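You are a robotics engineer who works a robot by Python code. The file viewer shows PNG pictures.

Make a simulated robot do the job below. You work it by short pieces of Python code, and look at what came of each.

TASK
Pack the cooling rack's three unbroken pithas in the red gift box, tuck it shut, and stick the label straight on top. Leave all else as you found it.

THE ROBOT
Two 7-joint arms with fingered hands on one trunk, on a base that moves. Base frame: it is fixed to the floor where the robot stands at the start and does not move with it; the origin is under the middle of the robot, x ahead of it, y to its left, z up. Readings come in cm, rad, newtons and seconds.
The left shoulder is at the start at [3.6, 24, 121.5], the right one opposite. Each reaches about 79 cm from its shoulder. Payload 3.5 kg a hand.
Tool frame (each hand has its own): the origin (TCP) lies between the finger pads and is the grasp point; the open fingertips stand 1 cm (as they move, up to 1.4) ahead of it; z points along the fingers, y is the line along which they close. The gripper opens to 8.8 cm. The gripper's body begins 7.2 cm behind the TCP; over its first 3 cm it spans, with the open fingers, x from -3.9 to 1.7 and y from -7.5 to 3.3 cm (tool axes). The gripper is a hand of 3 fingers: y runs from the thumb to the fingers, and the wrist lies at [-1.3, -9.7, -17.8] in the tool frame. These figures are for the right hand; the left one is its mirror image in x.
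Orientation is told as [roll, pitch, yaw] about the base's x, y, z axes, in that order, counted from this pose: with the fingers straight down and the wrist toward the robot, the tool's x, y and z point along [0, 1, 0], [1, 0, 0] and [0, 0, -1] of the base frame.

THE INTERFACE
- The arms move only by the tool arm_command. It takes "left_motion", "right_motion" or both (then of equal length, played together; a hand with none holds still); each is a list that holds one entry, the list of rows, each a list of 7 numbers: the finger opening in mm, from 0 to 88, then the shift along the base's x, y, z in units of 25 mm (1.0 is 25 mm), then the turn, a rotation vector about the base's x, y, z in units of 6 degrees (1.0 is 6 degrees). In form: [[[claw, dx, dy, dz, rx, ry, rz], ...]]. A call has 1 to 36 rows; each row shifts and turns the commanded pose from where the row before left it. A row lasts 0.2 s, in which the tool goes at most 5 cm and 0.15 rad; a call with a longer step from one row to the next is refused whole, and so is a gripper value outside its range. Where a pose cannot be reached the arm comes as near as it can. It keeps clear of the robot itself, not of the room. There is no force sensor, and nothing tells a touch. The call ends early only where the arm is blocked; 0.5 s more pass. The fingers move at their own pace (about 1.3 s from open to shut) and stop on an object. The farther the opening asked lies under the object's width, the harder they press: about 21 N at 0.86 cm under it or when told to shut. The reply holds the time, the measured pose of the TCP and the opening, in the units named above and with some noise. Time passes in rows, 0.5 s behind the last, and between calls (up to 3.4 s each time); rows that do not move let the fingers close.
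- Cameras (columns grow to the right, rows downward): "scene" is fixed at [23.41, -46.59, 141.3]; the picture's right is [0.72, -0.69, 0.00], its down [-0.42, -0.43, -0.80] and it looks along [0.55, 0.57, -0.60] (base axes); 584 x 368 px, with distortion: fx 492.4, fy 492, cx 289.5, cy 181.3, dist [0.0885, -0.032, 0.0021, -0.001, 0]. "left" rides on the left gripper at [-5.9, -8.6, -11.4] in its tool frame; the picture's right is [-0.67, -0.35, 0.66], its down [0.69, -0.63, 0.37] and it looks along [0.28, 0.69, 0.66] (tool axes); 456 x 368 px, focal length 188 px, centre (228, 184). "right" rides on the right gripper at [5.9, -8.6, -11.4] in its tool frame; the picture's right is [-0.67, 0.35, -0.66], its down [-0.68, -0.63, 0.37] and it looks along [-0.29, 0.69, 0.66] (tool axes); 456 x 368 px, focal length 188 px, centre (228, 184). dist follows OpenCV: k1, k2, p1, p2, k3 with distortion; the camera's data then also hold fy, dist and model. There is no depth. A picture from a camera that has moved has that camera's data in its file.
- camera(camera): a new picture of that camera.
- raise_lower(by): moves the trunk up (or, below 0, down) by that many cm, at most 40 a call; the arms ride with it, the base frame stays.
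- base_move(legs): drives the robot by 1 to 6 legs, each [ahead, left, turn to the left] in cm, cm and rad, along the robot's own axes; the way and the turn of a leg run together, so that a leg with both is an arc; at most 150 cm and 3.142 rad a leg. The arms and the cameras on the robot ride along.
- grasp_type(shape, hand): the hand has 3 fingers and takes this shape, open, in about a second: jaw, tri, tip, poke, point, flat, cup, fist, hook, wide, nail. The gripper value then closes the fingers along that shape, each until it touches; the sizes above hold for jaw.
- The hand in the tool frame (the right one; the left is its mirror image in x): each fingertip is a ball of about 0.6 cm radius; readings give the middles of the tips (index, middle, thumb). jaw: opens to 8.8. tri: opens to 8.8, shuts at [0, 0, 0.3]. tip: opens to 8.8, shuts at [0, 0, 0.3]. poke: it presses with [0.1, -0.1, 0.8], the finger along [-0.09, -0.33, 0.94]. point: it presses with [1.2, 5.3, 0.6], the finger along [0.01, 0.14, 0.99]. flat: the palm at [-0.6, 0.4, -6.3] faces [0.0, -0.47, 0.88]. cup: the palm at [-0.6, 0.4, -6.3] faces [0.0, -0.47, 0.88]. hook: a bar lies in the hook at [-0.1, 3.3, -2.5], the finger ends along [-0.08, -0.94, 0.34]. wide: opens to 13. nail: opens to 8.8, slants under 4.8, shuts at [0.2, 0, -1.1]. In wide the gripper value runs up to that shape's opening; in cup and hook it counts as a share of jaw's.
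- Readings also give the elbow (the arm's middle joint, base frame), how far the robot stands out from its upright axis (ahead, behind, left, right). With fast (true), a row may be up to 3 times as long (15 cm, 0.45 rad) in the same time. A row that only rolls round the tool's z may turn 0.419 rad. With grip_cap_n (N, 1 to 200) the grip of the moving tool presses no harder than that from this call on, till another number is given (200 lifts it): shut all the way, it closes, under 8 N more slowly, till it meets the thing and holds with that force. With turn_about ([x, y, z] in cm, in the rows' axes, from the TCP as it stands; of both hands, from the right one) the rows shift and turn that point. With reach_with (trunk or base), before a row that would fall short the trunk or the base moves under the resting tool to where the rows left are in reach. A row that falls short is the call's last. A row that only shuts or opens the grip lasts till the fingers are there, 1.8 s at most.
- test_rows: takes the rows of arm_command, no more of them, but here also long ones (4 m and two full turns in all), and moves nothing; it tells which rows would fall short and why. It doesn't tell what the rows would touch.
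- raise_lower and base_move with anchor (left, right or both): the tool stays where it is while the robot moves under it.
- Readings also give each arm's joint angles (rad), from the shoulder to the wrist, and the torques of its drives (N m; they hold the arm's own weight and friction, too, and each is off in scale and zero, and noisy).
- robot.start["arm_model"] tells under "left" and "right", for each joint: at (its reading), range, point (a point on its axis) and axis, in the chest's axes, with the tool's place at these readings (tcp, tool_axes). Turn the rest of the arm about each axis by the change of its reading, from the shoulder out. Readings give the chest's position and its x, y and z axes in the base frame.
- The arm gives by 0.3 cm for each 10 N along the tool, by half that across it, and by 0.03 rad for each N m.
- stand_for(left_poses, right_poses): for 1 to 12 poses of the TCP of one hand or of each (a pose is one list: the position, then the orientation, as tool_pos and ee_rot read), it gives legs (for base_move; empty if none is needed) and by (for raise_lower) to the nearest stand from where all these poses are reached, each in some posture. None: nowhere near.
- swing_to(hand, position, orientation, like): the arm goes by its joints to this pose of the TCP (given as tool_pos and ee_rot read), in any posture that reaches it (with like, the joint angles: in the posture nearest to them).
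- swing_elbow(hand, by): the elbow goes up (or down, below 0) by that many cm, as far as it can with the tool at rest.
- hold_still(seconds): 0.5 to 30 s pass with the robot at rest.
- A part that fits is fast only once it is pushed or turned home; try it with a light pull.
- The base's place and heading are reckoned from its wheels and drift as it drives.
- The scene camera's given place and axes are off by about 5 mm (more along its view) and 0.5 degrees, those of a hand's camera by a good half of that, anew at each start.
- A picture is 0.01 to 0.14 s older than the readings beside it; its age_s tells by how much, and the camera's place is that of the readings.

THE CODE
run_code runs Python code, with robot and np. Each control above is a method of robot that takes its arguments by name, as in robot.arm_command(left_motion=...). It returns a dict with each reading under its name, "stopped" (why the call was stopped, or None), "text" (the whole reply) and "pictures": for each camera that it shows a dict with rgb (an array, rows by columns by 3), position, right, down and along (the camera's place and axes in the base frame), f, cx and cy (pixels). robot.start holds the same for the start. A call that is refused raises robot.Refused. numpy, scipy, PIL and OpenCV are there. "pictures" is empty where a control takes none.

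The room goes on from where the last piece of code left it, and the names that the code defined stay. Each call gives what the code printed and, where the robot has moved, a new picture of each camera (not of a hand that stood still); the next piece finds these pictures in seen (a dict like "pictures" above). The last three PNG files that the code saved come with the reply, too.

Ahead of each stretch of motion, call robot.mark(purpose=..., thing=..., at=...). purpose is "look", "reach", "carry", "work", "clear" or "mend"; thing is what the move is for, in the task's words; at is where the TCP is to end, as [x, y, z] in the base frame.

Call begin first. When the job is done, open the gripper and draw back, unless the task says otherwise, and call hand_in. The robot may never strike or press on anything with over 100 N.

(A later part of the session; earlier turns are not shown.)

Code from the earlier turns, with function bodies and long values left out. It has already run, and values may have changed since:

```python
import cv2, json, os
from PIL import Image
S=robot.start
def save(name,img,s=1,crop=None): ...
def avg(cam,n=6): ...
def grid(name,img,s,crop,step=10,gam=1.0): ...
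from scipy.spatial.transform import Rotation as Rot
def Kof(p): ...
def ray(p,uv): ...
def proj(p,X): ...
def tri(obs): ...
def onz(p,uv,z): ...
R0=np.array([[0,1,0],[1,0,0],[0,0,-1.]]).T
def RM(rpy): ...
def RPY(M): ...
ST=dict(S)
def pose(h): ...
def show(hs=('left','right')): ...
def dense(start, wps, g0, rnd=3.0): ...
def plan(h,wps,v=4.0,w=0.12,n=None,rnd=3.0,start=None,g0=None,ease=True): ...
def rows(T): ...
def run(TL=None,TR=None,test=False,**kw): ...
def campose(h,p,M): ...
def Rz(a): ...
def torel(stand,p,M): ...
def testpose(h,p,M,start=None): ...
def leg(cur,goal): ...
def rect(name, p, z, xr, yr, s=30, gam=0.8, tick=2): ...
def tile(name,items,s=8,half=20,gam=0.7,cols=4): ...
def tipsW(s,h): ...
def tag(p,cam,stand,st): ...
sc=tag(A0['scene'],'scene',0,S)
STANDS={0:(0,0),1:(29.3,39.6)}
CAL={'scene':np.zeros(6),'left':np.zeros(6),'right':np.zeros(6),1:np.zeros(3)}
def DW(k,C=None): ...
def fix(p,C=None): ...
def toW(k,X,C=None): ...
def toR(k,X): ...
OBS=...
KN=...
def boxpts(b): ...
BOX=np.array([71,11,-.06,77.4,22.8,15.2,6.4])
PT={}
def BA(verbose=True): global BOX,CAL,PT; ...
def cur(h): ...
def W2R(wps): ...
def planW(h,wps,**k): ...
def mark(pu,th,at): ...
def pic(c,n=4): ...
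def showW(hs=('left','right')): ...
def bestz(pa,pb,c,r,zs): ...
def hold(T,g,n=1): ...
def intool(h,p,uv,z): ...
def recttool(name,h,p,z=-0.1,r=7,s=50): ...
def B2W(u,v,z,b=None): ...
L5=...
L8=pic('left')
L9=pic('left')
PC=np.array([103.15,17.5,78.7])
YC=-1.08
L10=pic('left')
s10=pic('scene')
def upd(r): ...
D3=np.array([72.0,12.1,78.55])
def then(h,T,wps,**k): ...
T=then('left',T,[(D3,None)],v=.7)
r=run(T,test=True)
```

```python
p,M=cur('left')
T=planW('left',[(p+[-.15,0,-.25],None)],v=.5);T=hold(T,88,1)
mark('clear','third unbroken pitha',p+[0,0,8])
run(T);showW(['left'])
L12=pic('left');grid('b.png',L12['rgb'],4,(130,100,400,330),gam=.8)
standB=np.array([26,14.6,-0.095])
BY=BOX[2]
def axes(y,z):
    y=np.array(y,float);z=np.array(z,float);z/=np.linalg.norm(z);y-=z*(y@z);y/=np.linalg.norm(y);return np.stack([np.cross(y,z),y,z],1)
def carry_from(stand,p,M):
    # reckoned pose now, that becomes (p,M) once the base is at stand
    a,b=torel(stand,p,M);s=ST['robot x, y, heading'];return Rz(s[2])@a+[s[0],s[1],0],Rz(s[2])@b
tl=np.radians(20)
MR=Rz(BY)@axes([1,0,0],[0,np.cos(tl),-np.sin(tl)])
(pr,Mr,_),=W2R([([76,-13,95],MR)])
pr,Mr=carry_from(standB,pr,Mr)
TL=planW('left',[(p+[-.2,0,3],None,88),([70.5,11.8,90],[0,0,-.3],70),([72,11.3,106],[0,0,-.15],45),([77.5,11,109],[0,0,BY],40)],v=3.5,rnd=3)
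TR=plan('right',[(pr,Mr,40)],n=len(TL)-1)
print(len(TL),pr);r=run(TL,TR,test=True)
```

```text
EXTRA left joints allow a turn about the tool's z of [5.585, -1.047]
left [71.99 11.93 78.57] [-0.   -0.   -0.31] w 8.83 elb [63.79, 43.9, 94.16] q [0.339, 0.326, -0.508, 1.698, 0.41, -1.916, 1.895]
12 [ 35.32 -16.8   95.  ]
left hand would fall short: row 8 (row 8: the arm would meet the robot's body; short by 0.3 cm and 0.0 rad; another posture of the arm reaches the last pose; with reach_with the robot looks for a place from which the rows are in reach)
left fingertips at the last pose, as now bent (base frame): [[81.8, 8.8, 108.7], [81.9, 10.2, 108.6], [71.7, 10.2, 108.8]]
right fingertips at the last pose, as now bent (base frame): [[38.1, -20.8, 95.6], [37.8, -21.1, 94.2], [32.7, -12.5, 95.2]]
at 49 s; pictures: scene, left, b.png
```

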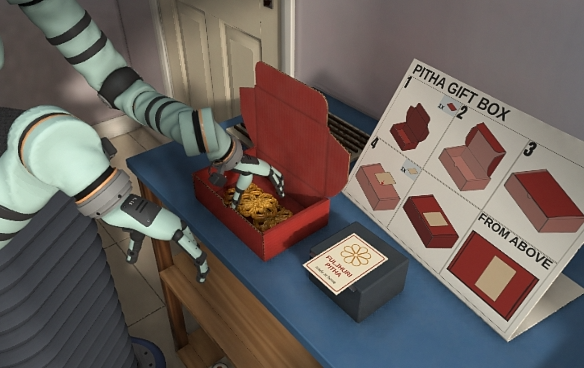

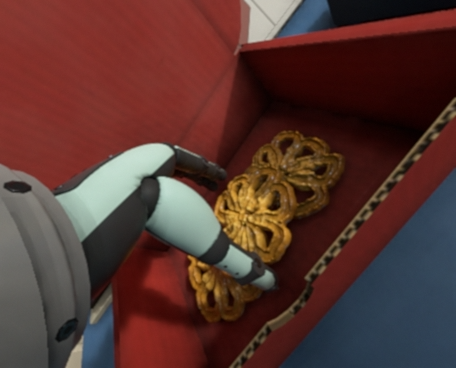

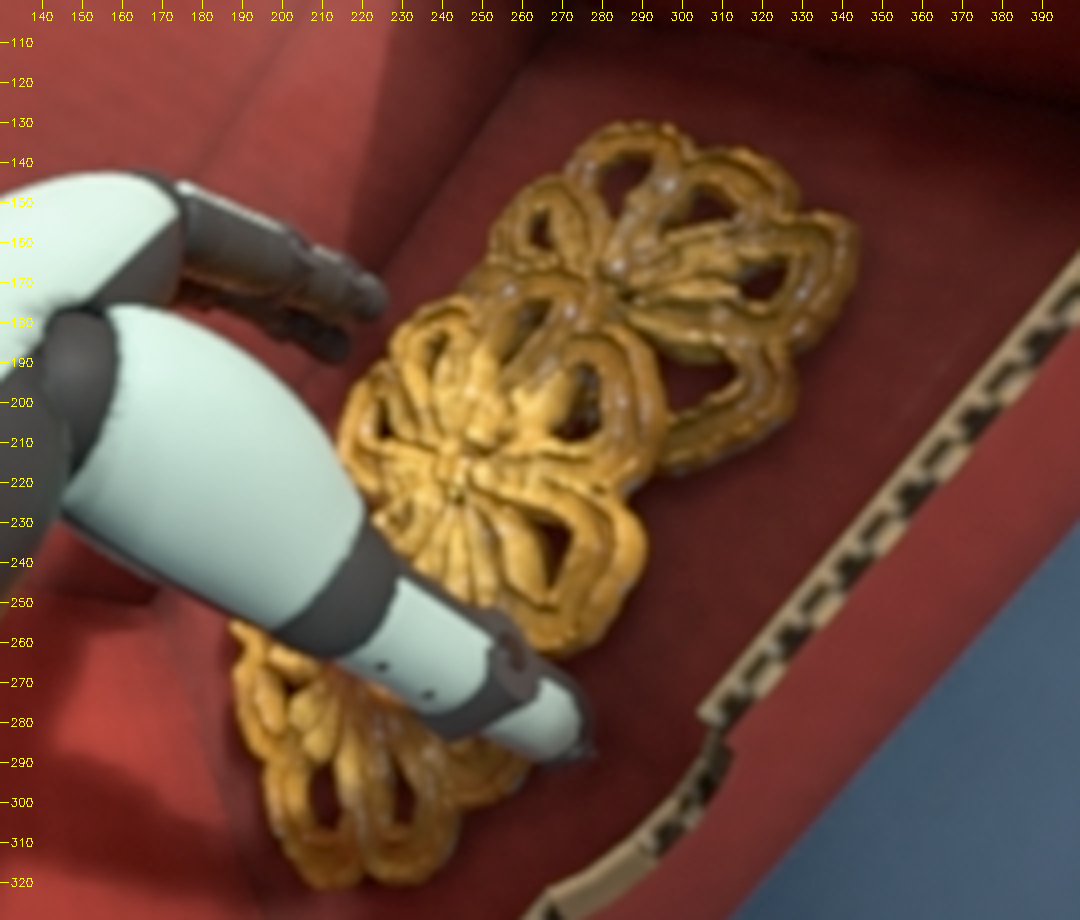

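```python
def Ry(a): return Rot.from_euler('y',a).as_matrix()
def Rx(a): return Rot.from_euler('x',a).as_matrix()
def testseq(h,seq,stand=None):
    p0,M0=pose(h);rs=[]
    for p,M,_ in W2R([(a,b) for a,b in seq]):
        if stand is not None: p,M=carry_from(stand,p,M)
        rs.append([40.]+[float(x) for x in (p-p0)/2.5]+[float(x) for x in Rot.from_matrix(M@M0.T).as_rotvec()/np.radians(6)]);p0,M0=p,M
    return robot.test_rows(**{h+'_motion':[rs]})['text'].split('\n')[0][:260]
def MF(g): return Rz(BY)@Ry(-np.radians(g))@R0
for y,g in [(-.5,0),(-.5,20),(-.08,20),(-.08,35)]:
    print(y,g,testseq('left',[([70.5,11.8,90],RM([0,0,-.3])),([72,11.3,106],RM([0,-np.radians(g),y])),([77.5,11,109],RM([0,-np.radians(g),y]))]))
for g0 in [0,15,30]:
    print('B',g0,testseq('left',[([77.5,11,109],MF(g0)),([79.4,11,101.5],MF(g0)),([76.6,11,100.3],MF(45)),([75.6,11,98.2],MF(80)),([79,11,93],MF(50))],standB))
def MS(h,phi,tilt=20):
    s=1 if h=='left' else -1;t=np.radians(tilt)
    return Rz(BY+s*np.radians(phi))@axes([1,0,0],[0,-s*np.cos(t),-np.sin(t)])
for tilt in [20,30]:
  for h,s in(('left',1),('right',-1)):
    c=B2W(7.5,s*10.6,91.5)
    def fp(phi,r=4): return c+Rz(BY+s*np.radians(phi))@np.array([0,s*r,0])
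    print(h,tilt,testseq(h,[(fp(0,10),MS(h,0,tilt)),(fp(0),MS(h,0,tilt)),(fp(55),MS(h,55,tilt)),(fp(130)+[-2,0,0],MS(h,20,tilt))],standB))
```

```text
-0.5 0 every row is in reach
-0.5 20 every row is in reach
-0.08 20 every row is in reach
-0.08 35 every row is in reach
B 0 every row is in reach
B 15 every row is in reach
B 30 every row is in reach
left 20 every row is in reach
right 20 every row is in reach
left 30 every row is in reach
right 30 every row is in reach
at 49 s; pictures: scene
```

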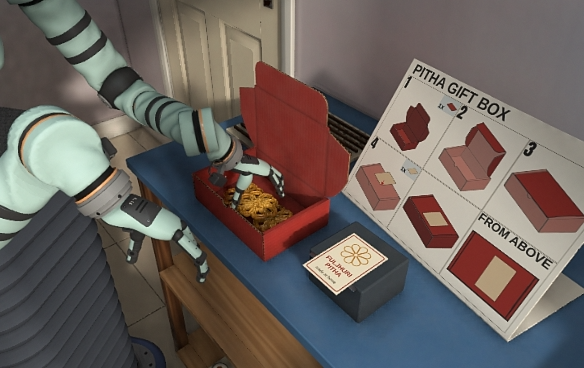

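```python
TL=planW('left',[(p+[-.2,0,3],None,88),([70.3,11.8,90],[0,0,-.3],70),([71.5,11.3,106.5],[0,-.3,-.2],45),([77,11,109],MF(20),40)],v=3.2,rnd=3)
TR=plan('right',[(pr,Mr,40)],n=len(TL)-1)
r=run(TL,TR,test=True)
if 'every row' in r['text']:
    mark('reach','front flap of the gift box',[77,11,109])
    run(TL,TR);showW()
    r=upd(robot.base_move(legs=[leg(np.array(ST['robot x, y, heading']),standB)],anchor='left'));showW();show(())
```

```text
every row is in reach
left fingertips at the last pose, as now bent (base frame): [[81.0, 8.8, 110.5], [81.2, 10.2, 110.4], [71.6, 10.2, 107.1]]
right fingertips at the last pose, as now bent (base frame): [[38.0, -20.8, 95.6], [37.7, -21.1, 94.3], [32.7, -12.5, 95.2]]
EXTRA left joints allow a turn about the tool's z of [3.491, -0.698]
EXTRA right joints allow a turn about the tool's z of [2.269, -1.396]
left [ 77.03  10.91 108.95] [ 0.   -0.35 -0.08] w 3.91 elb [60.23, 29.62, 99.54] q [0.742, 0.023, -0.12, 2.0, 0.262, -2.695, 1.744]
right [ 36.39 -16.18  95.11] [ 1.23 -0.   -1.01] w 4.03 elb [7.93, 10.03, 94.62] q [0.333, 0.316, 0.34, 1.517, 1.831, -1.504, 0.63]
left [ 77.3   11.96 108.98] [-0.   -0.35 -0.06] w 3.91 elb [54.52, 31.62, 101.48] q [0.864, -0.002, -0.504, 1.944, 0.581, -2.285, 1.484]
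right [ 76.36 -12.16  95.16] [ 1.22 -0.   -0.07] w 4.03 elb [37.49, -19.32, 94.72] q [0.333, 0.316, 0.34, 1.522, 1.833, -1.506, 0.634]
base [26.2, 15.09, -0.09] chest [25.64, 15.16, 121.6] t 60.7
at 61 s; pictures: scene, right, left
```

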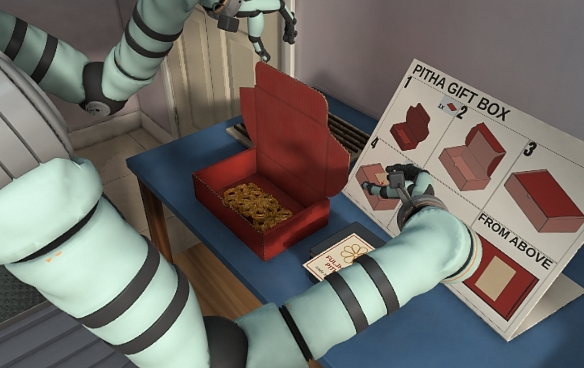

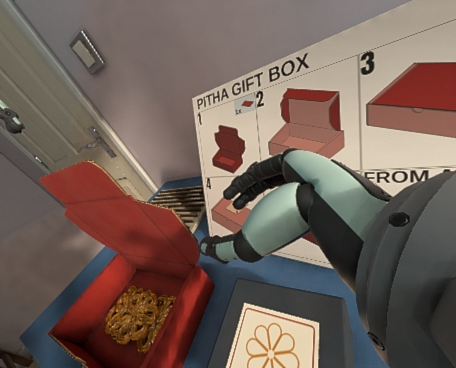

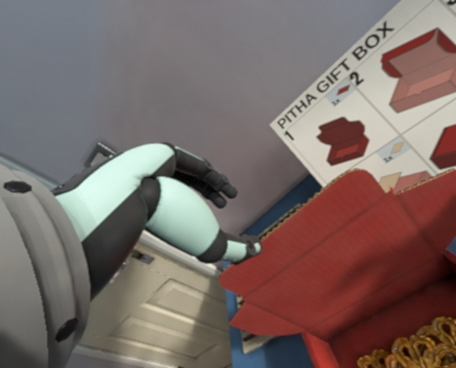

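```python
STANDS[2]=(26.2,15.1);CAL[2]=CAL[1].copy();K=2
def upd(r):
    for k,v in r.items():
        if k not in('pictures','text'): ST[k]=v
    if r.get('stopped'): print('STOPPED:',r['stopped'])
    for k in r:
        if k not in S and 'joints allow' not in k: print('EXTRA',k,r[k])
    return r
L20,R20,s20=pic('left',6),pic('right',6),pic('scene',6);S20=dict(ST)
grid('a.png',R20['rgb'],5,(30,140,260,368),gam=.7)
grid('b.png',L20['rgb'],5,(205,140,456,368),gam=.7)
tile('c.png',[(s20,proj(fix(s20),toW(2,tipsW(ST,h)[i]))[0],proj(fix(s20),toW(2,tipsW(ST,h)))) for h in('left','right') for i in(0,2)]+[(R20,(246,302)),(R20,(320,305)),(R20,(192,97)),(L20,(271,124))])
```

```text
at 61 s; pictures: a.png, b.png, c.png
```

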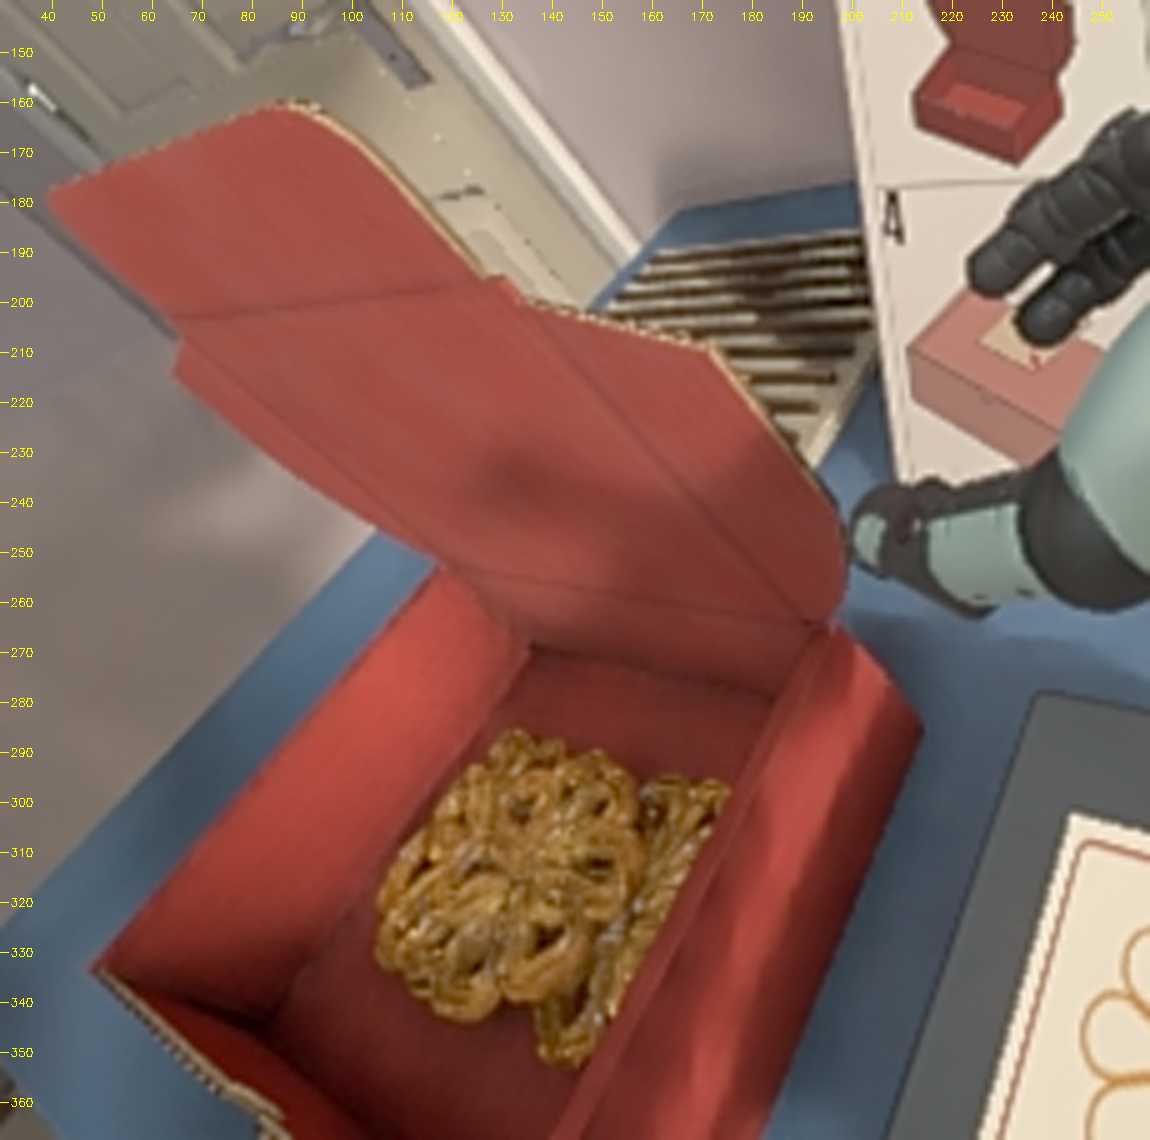

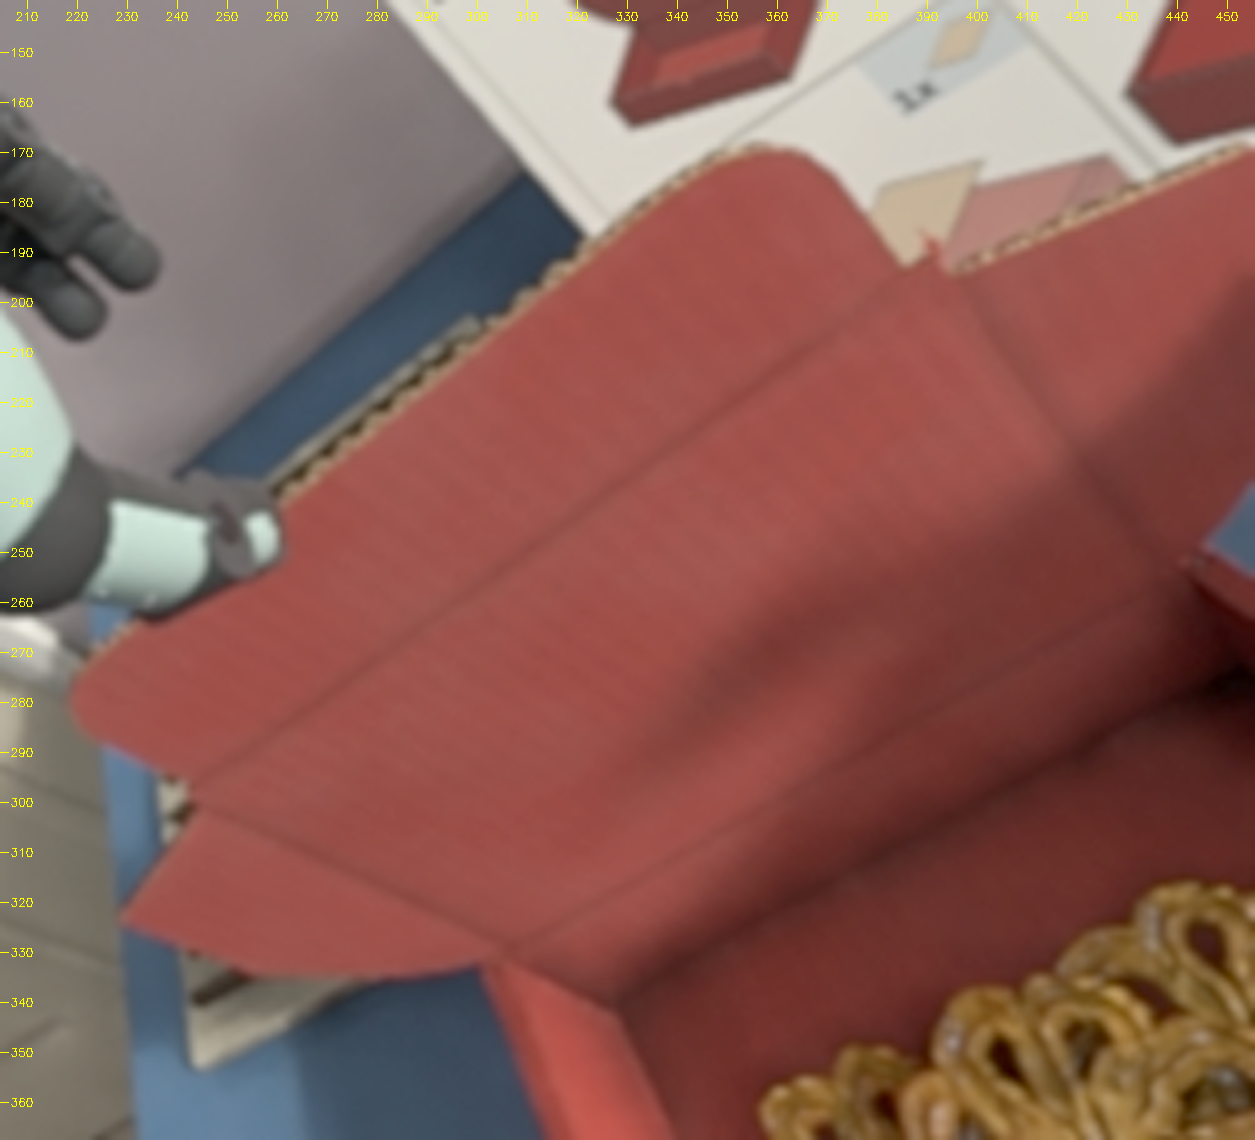

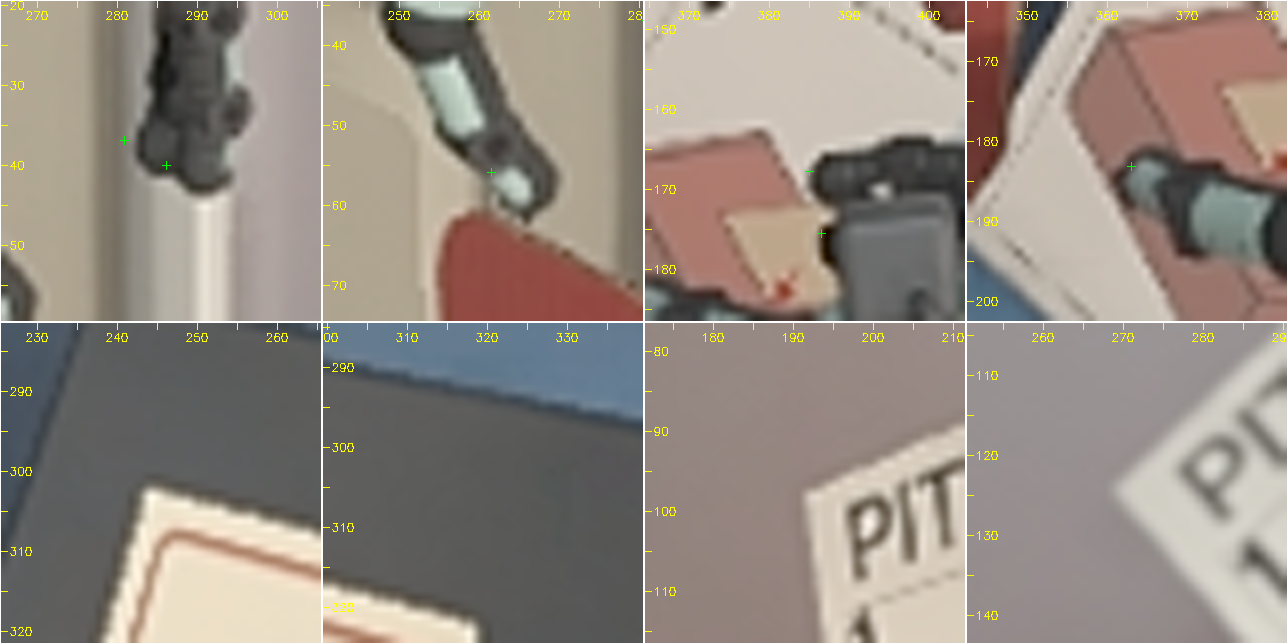

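```python
OBS['FLt'].append((R20,(47.5,333.5)));OBS['BRb'].append((R20,(214.5,286)));OBS['BRt'].append((R20,(197.5,265)));OBS['BLt']+=[(R20,(117,252.7)),(L20,(300.5,332))]
OBS['FRt'].append((L5,(345.5,73.5)));OBS['FRb'].append((L5,(366.5,142)))
OBS['flapR'].append((R20,(171.5,209.7)));OBS['flapL']+=[(L20,(228.3,323.5)),(R20,(64,214.5))]
OBS['lidL'].append((L20,(242,299.5)));OBS['lidR']=[(R20,(130,194.7)),(L20,(391.5,189.5))]
OBS['labBL'].append((R20,(243.3,302)));OBS['labBR'].append((R20,(318.7,322)));OBS['dispBL'].append((R20,(237,277.5)))
OBS['boardTL']=[(sc,(414,58)),(R20,(191.3,97.5)),(L20,(268.5,124))];OBS['rackFL'].append((L20,(243.5,353)))
OBS['ffR']=[(R20,(127,195.7)),(L20,(385.5,193))]
tl_,tr_=tipsW(S20,'left'),tipsW(S20,'right')
KN+=[(s20,2,tl_[0],(290.5,40)),(s20,2,tl_[1],(285.7,37.7)),(s20,2,tl_[2],(265.7,57.3)),(s20,2,tr_[0],(388.3,168.3)),(s20,2,tr_[2],(364.8,184.5)),
 (R20,2,tr_[0],(228.5,193.5)),(R20,2,tr_[1],(238.3,203)),(L20,2,tl_[0],(231,192.3)),(L20,2,tl_[1],(220.3,202))]
KN[-9]=(s20,2,tl_[0],(290.5,40)) if np.linalg.norm(proj(fix(s20),toW(2,tl_[0]))[0]-(286,40))<2 else (s20,2,tl_[1],(290.5,40))
KN[-8]=(s20,2,tl_[1],(285.7,37.7)) if np.linalg.norm(proj(fix(s20),toW(2,tl_[0]))[0]-(286,40))<2 else (s20,2,tl_[0],(285.7,37.7))
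BA()
def W2B(X,b=None):
    b=BOX if b is None else b
    return (np.array(X)-[b[0],b[1],0])@Rz(b[2])
for k in['flapL','flapR','lidL','lidR','ffR']:print(k,W2B(PT[k]))
def plane(p,o,ex,ey,xr,yr,s=30,gam=.7):
    xs=np.arange(xr[0],xr[1],1/s);ys=np.arange(yr[1],yr[0],-1/s);X,Y=np.meshgrid(xs,ys)
    uv=proj(p,o+X.reshape(-1,1)*ex+Y.reshape(-1,1)*ey).reshape(X.shape+(2,)).astype(np.float32)
    im=(255*(cv2.remap(p['rgb'],uv[...,0],uv[...,1],cv2.INTER_CUBIC)/255.)**gam).astype(np.uint8)
    for x in range(int(xr[0])+1,int(xr[1])): u=int((x-xr[0])*s);cv2.line(im,(u,0),(u,8),(255,255,0),1);cv2.putText(im,str(x),(u-8,20),0,.38,(255,255,0),1)
    for y in range(int(yr[0])+1,int(yr[1])): v=int((yr[1]-y)*s);cv2.line(im,(0,v),(8,v),(255,255,0),1);cv2.putText(im,str(y),(10,v+4),0,.38,(255,255,0),1)
    return im
U=Rz(BOX[2])[:,0];V=Rz(BOX[2])[:,1];Z=np.array([0,0,1.])
for n,p in(('a.png',L20),('b.png',s20),('c.png',R20)): Image.fromarray(plane(fix(p),B2W(7.4,0,0),-V,Z,(-18,18),(80,106))).save(n)
```

```text
{'scene': array([-0.031,  0.109, -0.497, -0.005, -0.   , -0.007]), 'left': array([ 0.186, -0.105,  0.141,  0.002, -0.001, -0.007]), 'right': array([ 0.25 , -0.381, -0.392,  0.009, -0.001, -0.002]), 1: array([0.274, 0.506, 0.015]), 2: array([0.695, 0.413, 0.003])} [71.951 11.363 -0.08  76.308 23.221 15.282  6.339] rms 0.608617700190789
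FRt [63.4   0.4  82.65] [[0.2, 1.6], [-1.4, 0.2], [0.2, 1.5], [-0.2, -0.6], [-0.1, -0.1]]
FRb [63.4   0.4  76.31] [[0.4, -0.3], [0.5, 0.4], [0.1, 0.5], [0.1, -0.4], [0.8, -0.1]]
FLt [65.27 23.55 82.65] [[0.4, -0.4], [-0.8, 0.2], [0.4, 0.4]]
FLb [65.27 23.55 76.31] [[-0.0, -0.7], [0.1, 0.5]]
BRt [78.64 -0.82 82.65] [[-0.4, 0.0], [-0.2, -0.3], [0.4, -0.1], [-1.0, -0.1]]
BLt [80.5  22.32 82.65] [[0.4, -0.0], [1.0, 0.0], [0.3, -1.1], [0.3, 0.4], [0.8, -0.1], [0.3, -0.7]]
BLb [80.5  22.32 76.31] [[0.1, 0.4], [-0.1, 0.1]]
BRb [78.64 -0.82 76.31] [[-0.5, -0.2], [-0.0, -0.7]]
flapR [78.24 -5.06 94.9 ] [[-0.2, 0.1], [-0.2, 0.7], [-0.2, -0.4]]
flapL [80.75 26.51 94.95] [[-0.1, -0.0], [-0.1, 0.1], [-0.0, -0.6], [-0.2, 0.7]]
lidL [80.13 21.14 97.53] [[-0.1, -0.1], [-0.4, 0.1], [0.3, -0.1]]
labBL [ 74.03 -10.49  83.66] [[-0.1, -0.5], [-0.4, 0.3], [0.1, -0.1], [0.1, 0.0]]
labFL [62.75 -9.48 83.34] [[-0.2, 0.1], [-0.1, 0.3], [-0.0, -0.5]]
labBR [ 73.36 -18.13  83.56] [[0.1, -0.2], [0.0, 0.3], [-0.0, -0.0]]
labFR [ 62.05 -17.18  83.37] [[-0.2, 0.3], [0.0, -0.5]]
dispBL [76.8  -8.76 83.34] [[0.8, -0.2], [-0.2, -0.1], [-0.1, -0.1], [-0.1, 0.5]]
dispFLb [66.19 -7.86 76.41] [[0.1, 0.3], [-0.2, 0.0], [-0.1, -0.1]]
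dispFRb [ 65.26 -19.41  76.25] [[-0.0, -0.1], [0.1, 0.0]]
boardBL [88.28  3.9  76.42] [[0.1, 0.1], [-0.3, 0.5], [0.2, -0.3]]
boardBR [ 78.96 -36.94  76.11] [[-0.2, 0.2], [0.3, -1.2]]
rackFL [85.91 39.87 76.98] [[-0.6, 0.3], [-0.9, -0.4], [-0.0, 1.0]]
barend [87.76 38.74 77.61] [[-0.4, -0.2], [-0.1, 0.3], [0.0, -0.2]]
bar2 [89.69 38.51 77.8 ] [[0.1, 0.1], [-0.1, -0.0]]
barfar [85.15 12.48 78.19] [[-0.0, -0.0], [0.0, -0.0]]
rackFR [83.26 10.75 76.63] [[0.0, 0.0], [-0.0, -0.0]]
boardback [107.07  -0.02  76.53] [[0.0, -0.0], [-0.0, 0.0]]
Actr [91.88 32.07 78.73] [[0.2, 0.2], [-0.1, -0.1]]
Ahole [93.17 29.63 78.87] [[0.1, 0.1], [-0.1, -0.1]]
Dctr [90.72 17.46 78.86] [[0.4, -0.9], [-0.2, 0.5]]
lidR [78.76  0.21 97.5 ] [[-0.1, 0.6], [-0.2, -0.3]]
boardTL [102.84   0.59 102.64] [[0.4, -0.5], [-0.3, 0.3], [0.4, 0.2]]
ffR [78.81  0.81 97.52] [[0.0, -0.2], [0.1, 0.1]]
[[0.1, 0.7], [0.5, 0.5], [-0.4, 0.4], [-0.1, 0.7], [-0.5, -0.3], [-0.2, 0.8], [0.1, 1.0], [0.1, -1.4], [-0.0, -0.6], [-0.5, 0.3], [-0.3, -0.3], [1.4, -1.6], [1.2, -1.0], [-0.1, 0.8], [-0.4, -0.1], [0.0, -0.8], [0.5, 1.0], [1.6, 0.1], [-0.4, 0.6], [-0.5, 0.3], [-0.1, 0.5], [-0.8, 0.0]]
flapL [ 7.56 15.8  94.95]
flapR [  7.58 -15.86  94.9 ]
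lidL [ 7.37 10.41 97.53]
lidR [  7.68 -10.58  97.5 ]
ffR [ 7.68 -9.97 97.52]
at 61 s; pictures: a.png, b.png, c.png
```

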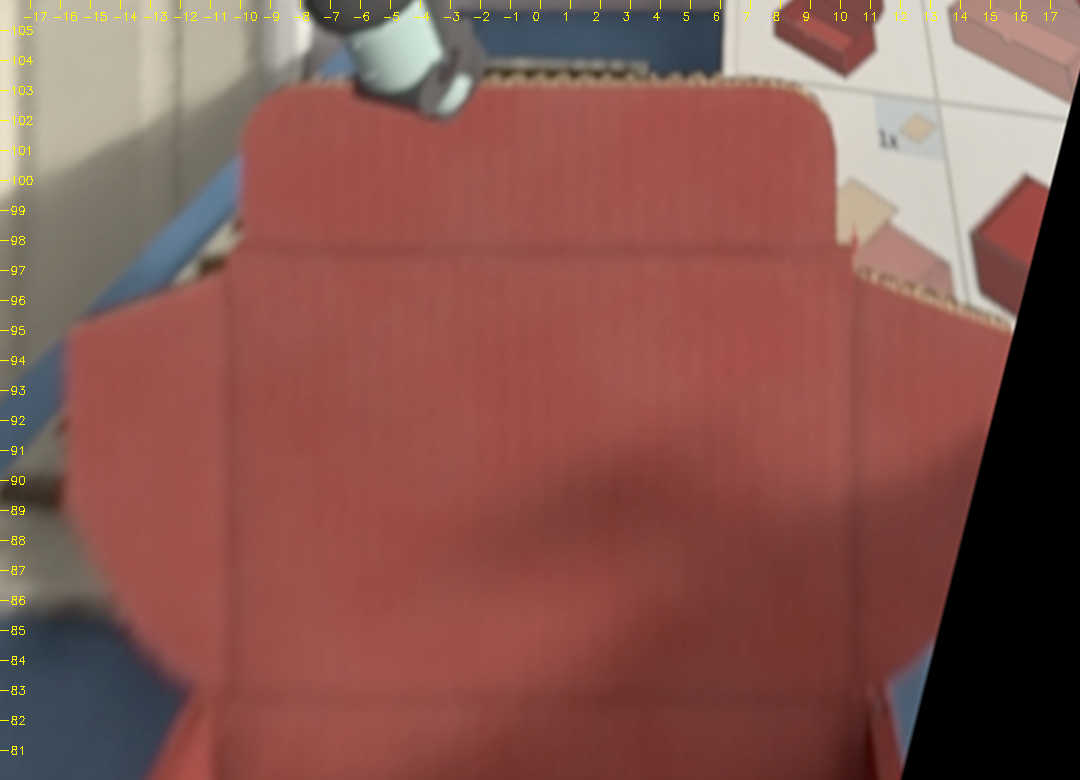

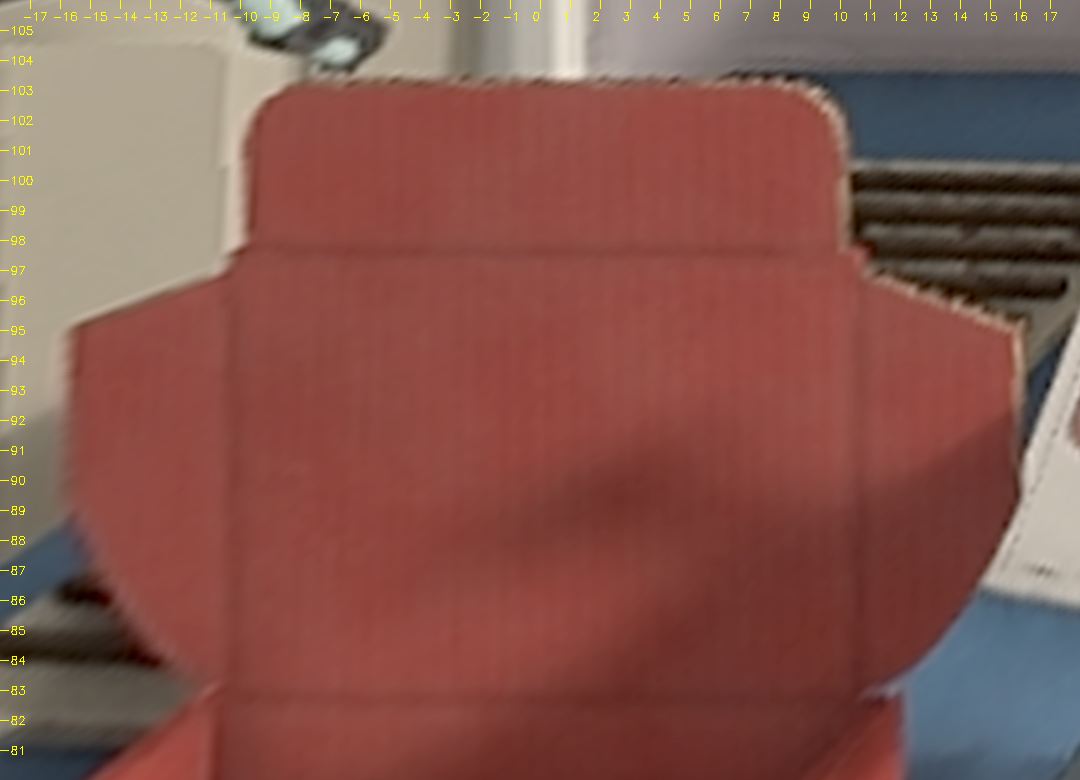

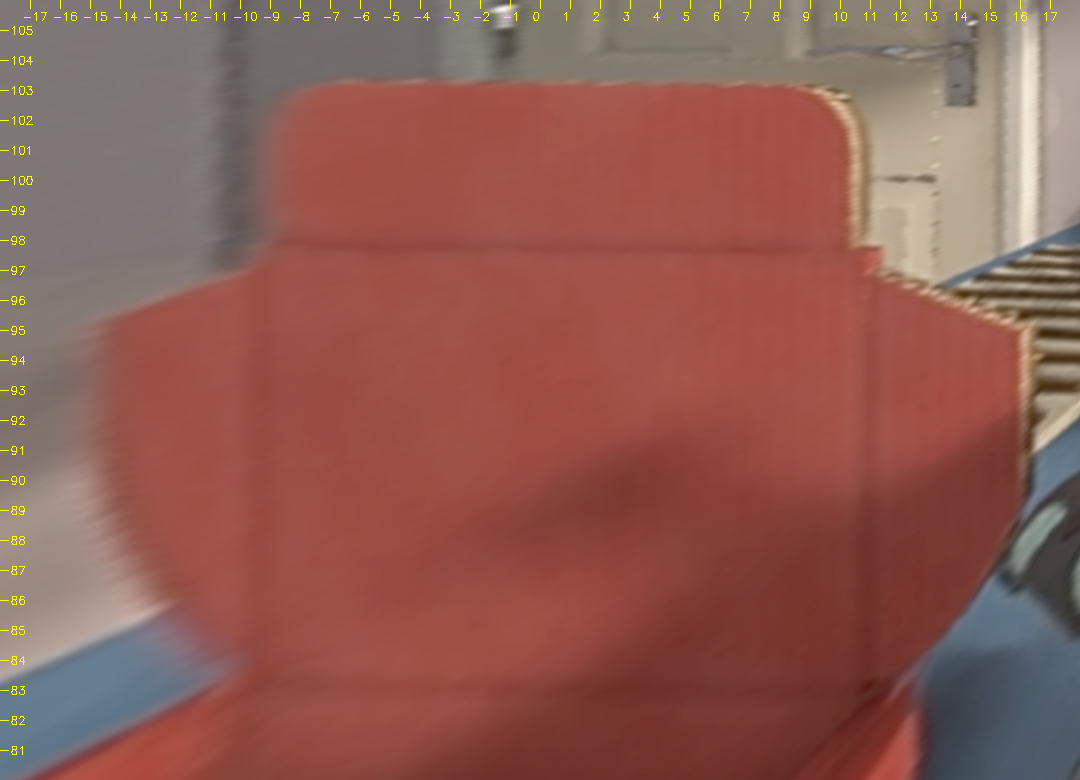

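```python
BY=BOX[2];CMD={}
_run=run
def run(TL=None,TR=None,test=False,**kw):
    r=_run(TL,TR,test=test,**kw)
    if not test:
        for h,T in(('left',TL),('right',TR)):
            if T is not None:
                CMD[h]=(T[-1][0].copy(),T[-1][1].as_matrix())
                if r.get('stopped') or any('reach' in k for k in r): CMD.pop(h)
    return r
_plan=plan
def plan(h,wps,start=None,**k): return _plan(h,wps,start=start or CMD.get(h),**k)
def FF(phi,r=4.2,beta=0,v=0):
    b=np.radians(beta);g=np.radians(phi)+b
    return B2W(7.75,v,82.7)+14.85*(-U*np.sin(b)+Z*np.cos(b))+r*(-U*np.sin(g)+Z*np.cos(g))
mark('reach','front flap of the gift box',FF(0))
T=planW('left',[(FF(0,7.5)-.2*U,MF(10),36),(FF(0)-.05*U,MF(6),30)],v=2,w=.08,rnd=1.5)
T=hold(hold(T,30),0)
r=run(T,test=True)
if 'every row' in r['text']:
    run(T,grip_cap_n=12);showW(['left']);print(W2B(cur('left')[0]),ST['left_fingertips'])
def views(n=2):
    global Lp,Rp,sp
    Lp,Rp,sp=pic('left',n),pic('right',n),pic('scene',n)
views();grid('a.png',sp['rgb'],4,(170,0,420,270),gam=.7)
```

```text
every row is in reach
left fingertips at the last pose, as now bent (base frame): [[81.4, 9.4, 101.6], [81.6, 10.8, 101.7], [76.3, 10.3, 101.2]]
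left [ 79.68  10.68 101.6 ] [-0.   -0.1  -0.08] w 0.07 elb [58.52, 36.07, 105.0] q [0.993, 0.206, -0.663, 1.703, 0.942, -2.178, 1.703]
[  7.76  -0.06 101.6 ] [[-0.37, 0.45, 0.22], [0.86, 0.41, 0.46], [0.04, -0.7, 0.13]]
at 65 s; pictures: scene, left, a.png
```

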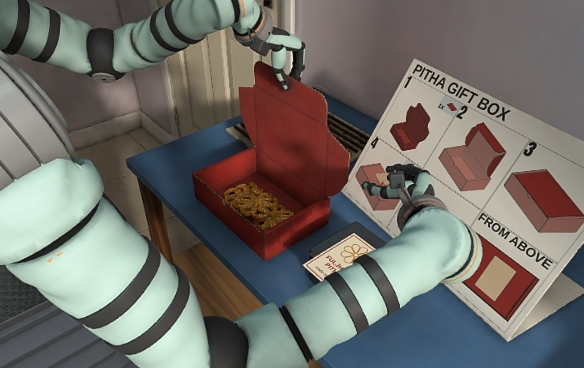

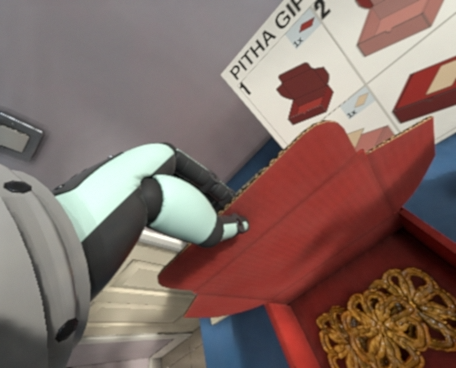

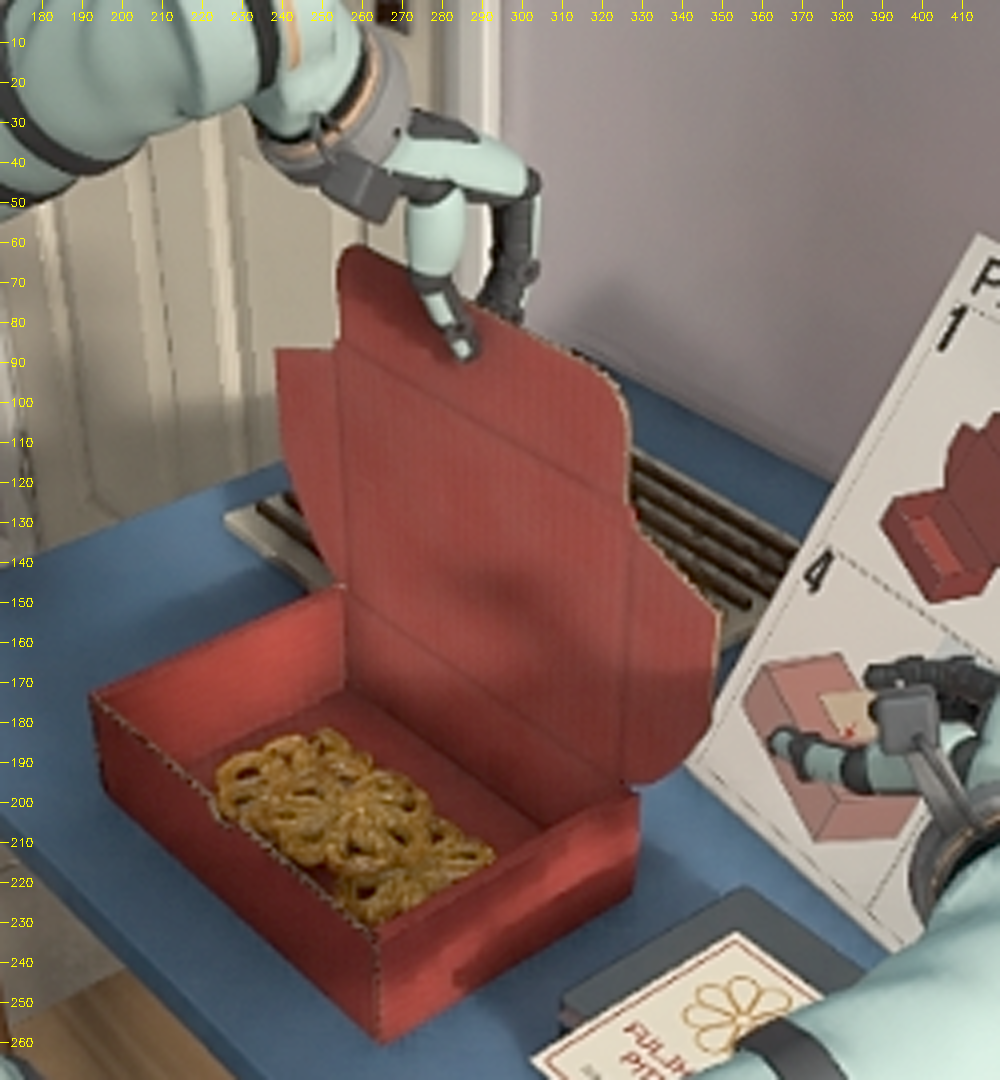

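```python
mark('work','front flap of the gift box',FF(45))
T=planW('left',[(FF(a,4.1),MF(a+6),0) for a in range(5,46,5)],v=1.5,w=.09,rnd=0)
r=run(T,test=True)
if 'every row' in r['text']:
    run(T);showW(['left']);print(W2B(cur('left')[0]),ST['left_fingertips'])
SIDE=[(0.25,0),(1.2,1.6),(3.4,3.7),(6.7,5.3),(12.3,5.3),(14.2,0)]
def model(b=None,beta=0,ff=0,fl=0,fr=0):
    b=BOX if b is None else b
    Rb=Rz(b[2]);o=np.array([b[0],b[1],0]);out=[]
    P=boxpts(b);out.append([P[k] for k in('BLt','FLt','FRt','BRt','BRb','FRb','FLb','FLt','FRt','FRb')])
    be=np.radians(beta);s=np.array([-np.sin(be),0,np.cos(be)]);n=np.array([-np.cos(be),0,-np.sin(be)]);v=np.array([0,1.,0]);H=np.array([7.6,0,82.7])
    ls=[[H+10.5*v,H+10.5*v+14.85*s,H-10.5*v+14.85*s,H-10.5*v]]
    d=s*np.cos(np.radians(ff))+n*np.sin(np.radians(ff));C=H+14.85*s
    ls.append([C+y*v+r*d for y,r in[(10,0),(10,3.8),(9.5,5),(8.3,5.55),(-8.3,5.55),(-9.5,5),(-10,3.8),(-10,0)]])
    for sg,a in((1,fl),(-1,fr)):
        d=sg*v*np.cos(np.radians(a))+n*np.sin(np.radians(a));ls.append([H+sg*10.5*v+h*s+r*d for h,r in SIDE])
    return [np.array(out[0])]+[np.array(l)@Rb.T+o for l in ls]
def over(p,crop,s=4,gam=.7,step=10,lines=None,**k):
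    grid('tmp.png',p['rgb'],s,crop,step,gam=gam);im=np.array(Image.open('tmp.png'));os.remove('tmp.png');f=fix(p)
    for l in (lines if lines is not None else model(**k)):
        if ((l-f['position'])@f['along']).min()<1: continue
        uv=(proj(f,l)-crop[:2]+.5)*s;cv2.polylines(im,[(uv*16).astype(np.int32)],False,(0,255,0),1,cv2.LINE_AA,4)
    return im
def put(n,im): Image.fromarray(im).save(n)
views();put('a.png',over(sp,(170,20,380,270),ff=45));put('b.png',over(Rp,(20,130,260,368),ff=45))
```

```text
every row is in reach
left fingertips at the last pose, as now bent (base frame): [[76.5, 9.9, 100.6], [76.7, 11.2, 100.5], [75.8, 10.4, 99.8]]
left [ 76.49  10.92 100.9 ] [-0.01 -0.89 -0.08] w 0.01 elb [55.38, 42.12, 102.4] q [0.86, 0.387, -1.199, 1.932, -0.059, -1.876, 2.025]
[  4.56  -0.08 100.9 ] [[-0.62, 0.73, 0.26], [1.19, 0.55, 0.5], [-0.01, -0.48, 0.04]]
at 67 s; pictures: scene, left, a.png, b.png
```

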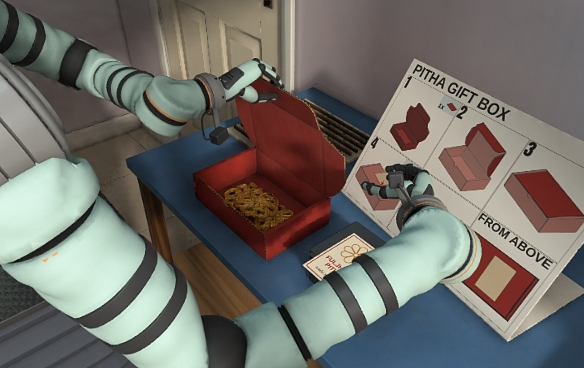

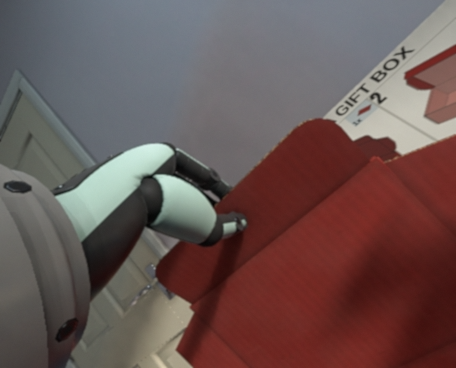

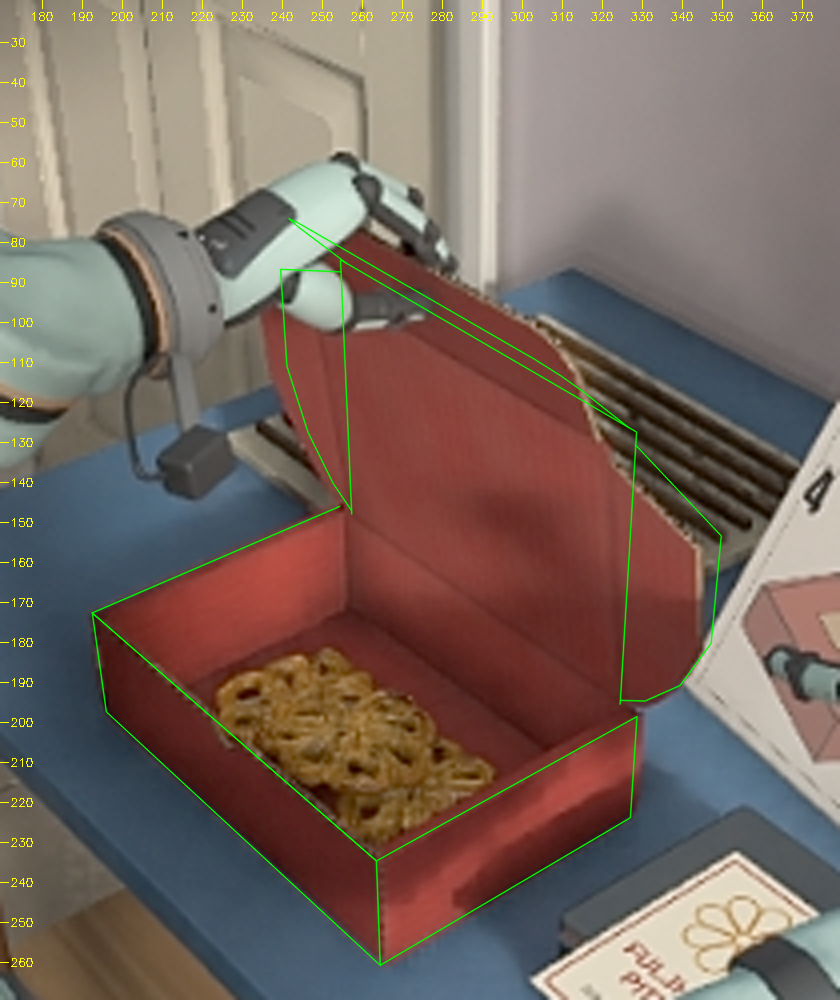

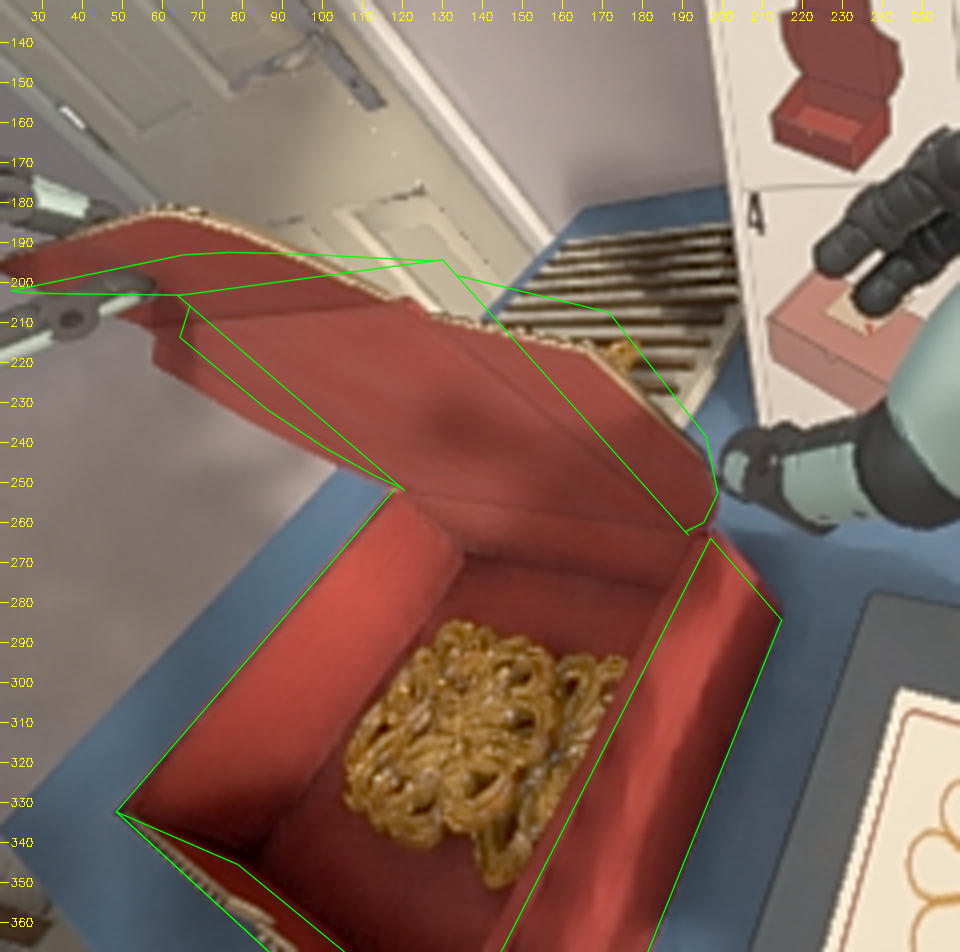

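```python
print(ST['left_joint torques'],S20['left_joint torques'],S20['left_joint angles'],ST['chest position'],S20['chest position'],ST['chest axes'],ST['robot x, y, heading'])
print('cmd',W2B(toW(K,CMD['left'][0])))
ps=[robot.camera(camera='left')['pictures']['left'] for i in range(6)]
print([np.round(W2B(toW(K,q['position']-pose('left')[1]@[-5.9,-8.6,-11.4])),2) for q in ps])
put('a.png',over(Rp,(20,160,220,300),s=6,ff=19,beta=6));put('b.png',over(Lp,(130,100,456,368),s=4,ff=19,beta=6,gam=.55))
grid('c.png',sp['rgb'],10,(225,45,335,140),gam=.6)
```

```text
[6.28, 2.23, 1.63, 0.5, 1.14, 0.66, -0.09] [11.94, -1.55, 2.33, 2.65, -0.19, 0.14, 0.02] [0.864, -0.002, -0.504, 1.944, 0.581, -2.285, 1.484] [25.6, 15.32, 121.79] [25.64, 15.16, 121.6] [[0.9935, -0.0886, -0.072], [0.0889, 0.996, 0.0004], [0.0717, -0.0068, 0.9974]] [26.19, 15.1, -0.09]
cmd [  4.85  -0.   100.45]
[array([  4.57,  -0.04, 100.9 ]), array([  4.57,  -0.04, 100.9 ]), array([  4.57,  -0.04, 100.9 ]), array([  4.57,  -0.04, 100.9 ]), array([  4.57,  -0.04, 100.9 ]), array([  4.57,  -0.04, 100.9 ])]
at 67 s; pictures: a.png, b.png, c.png
```

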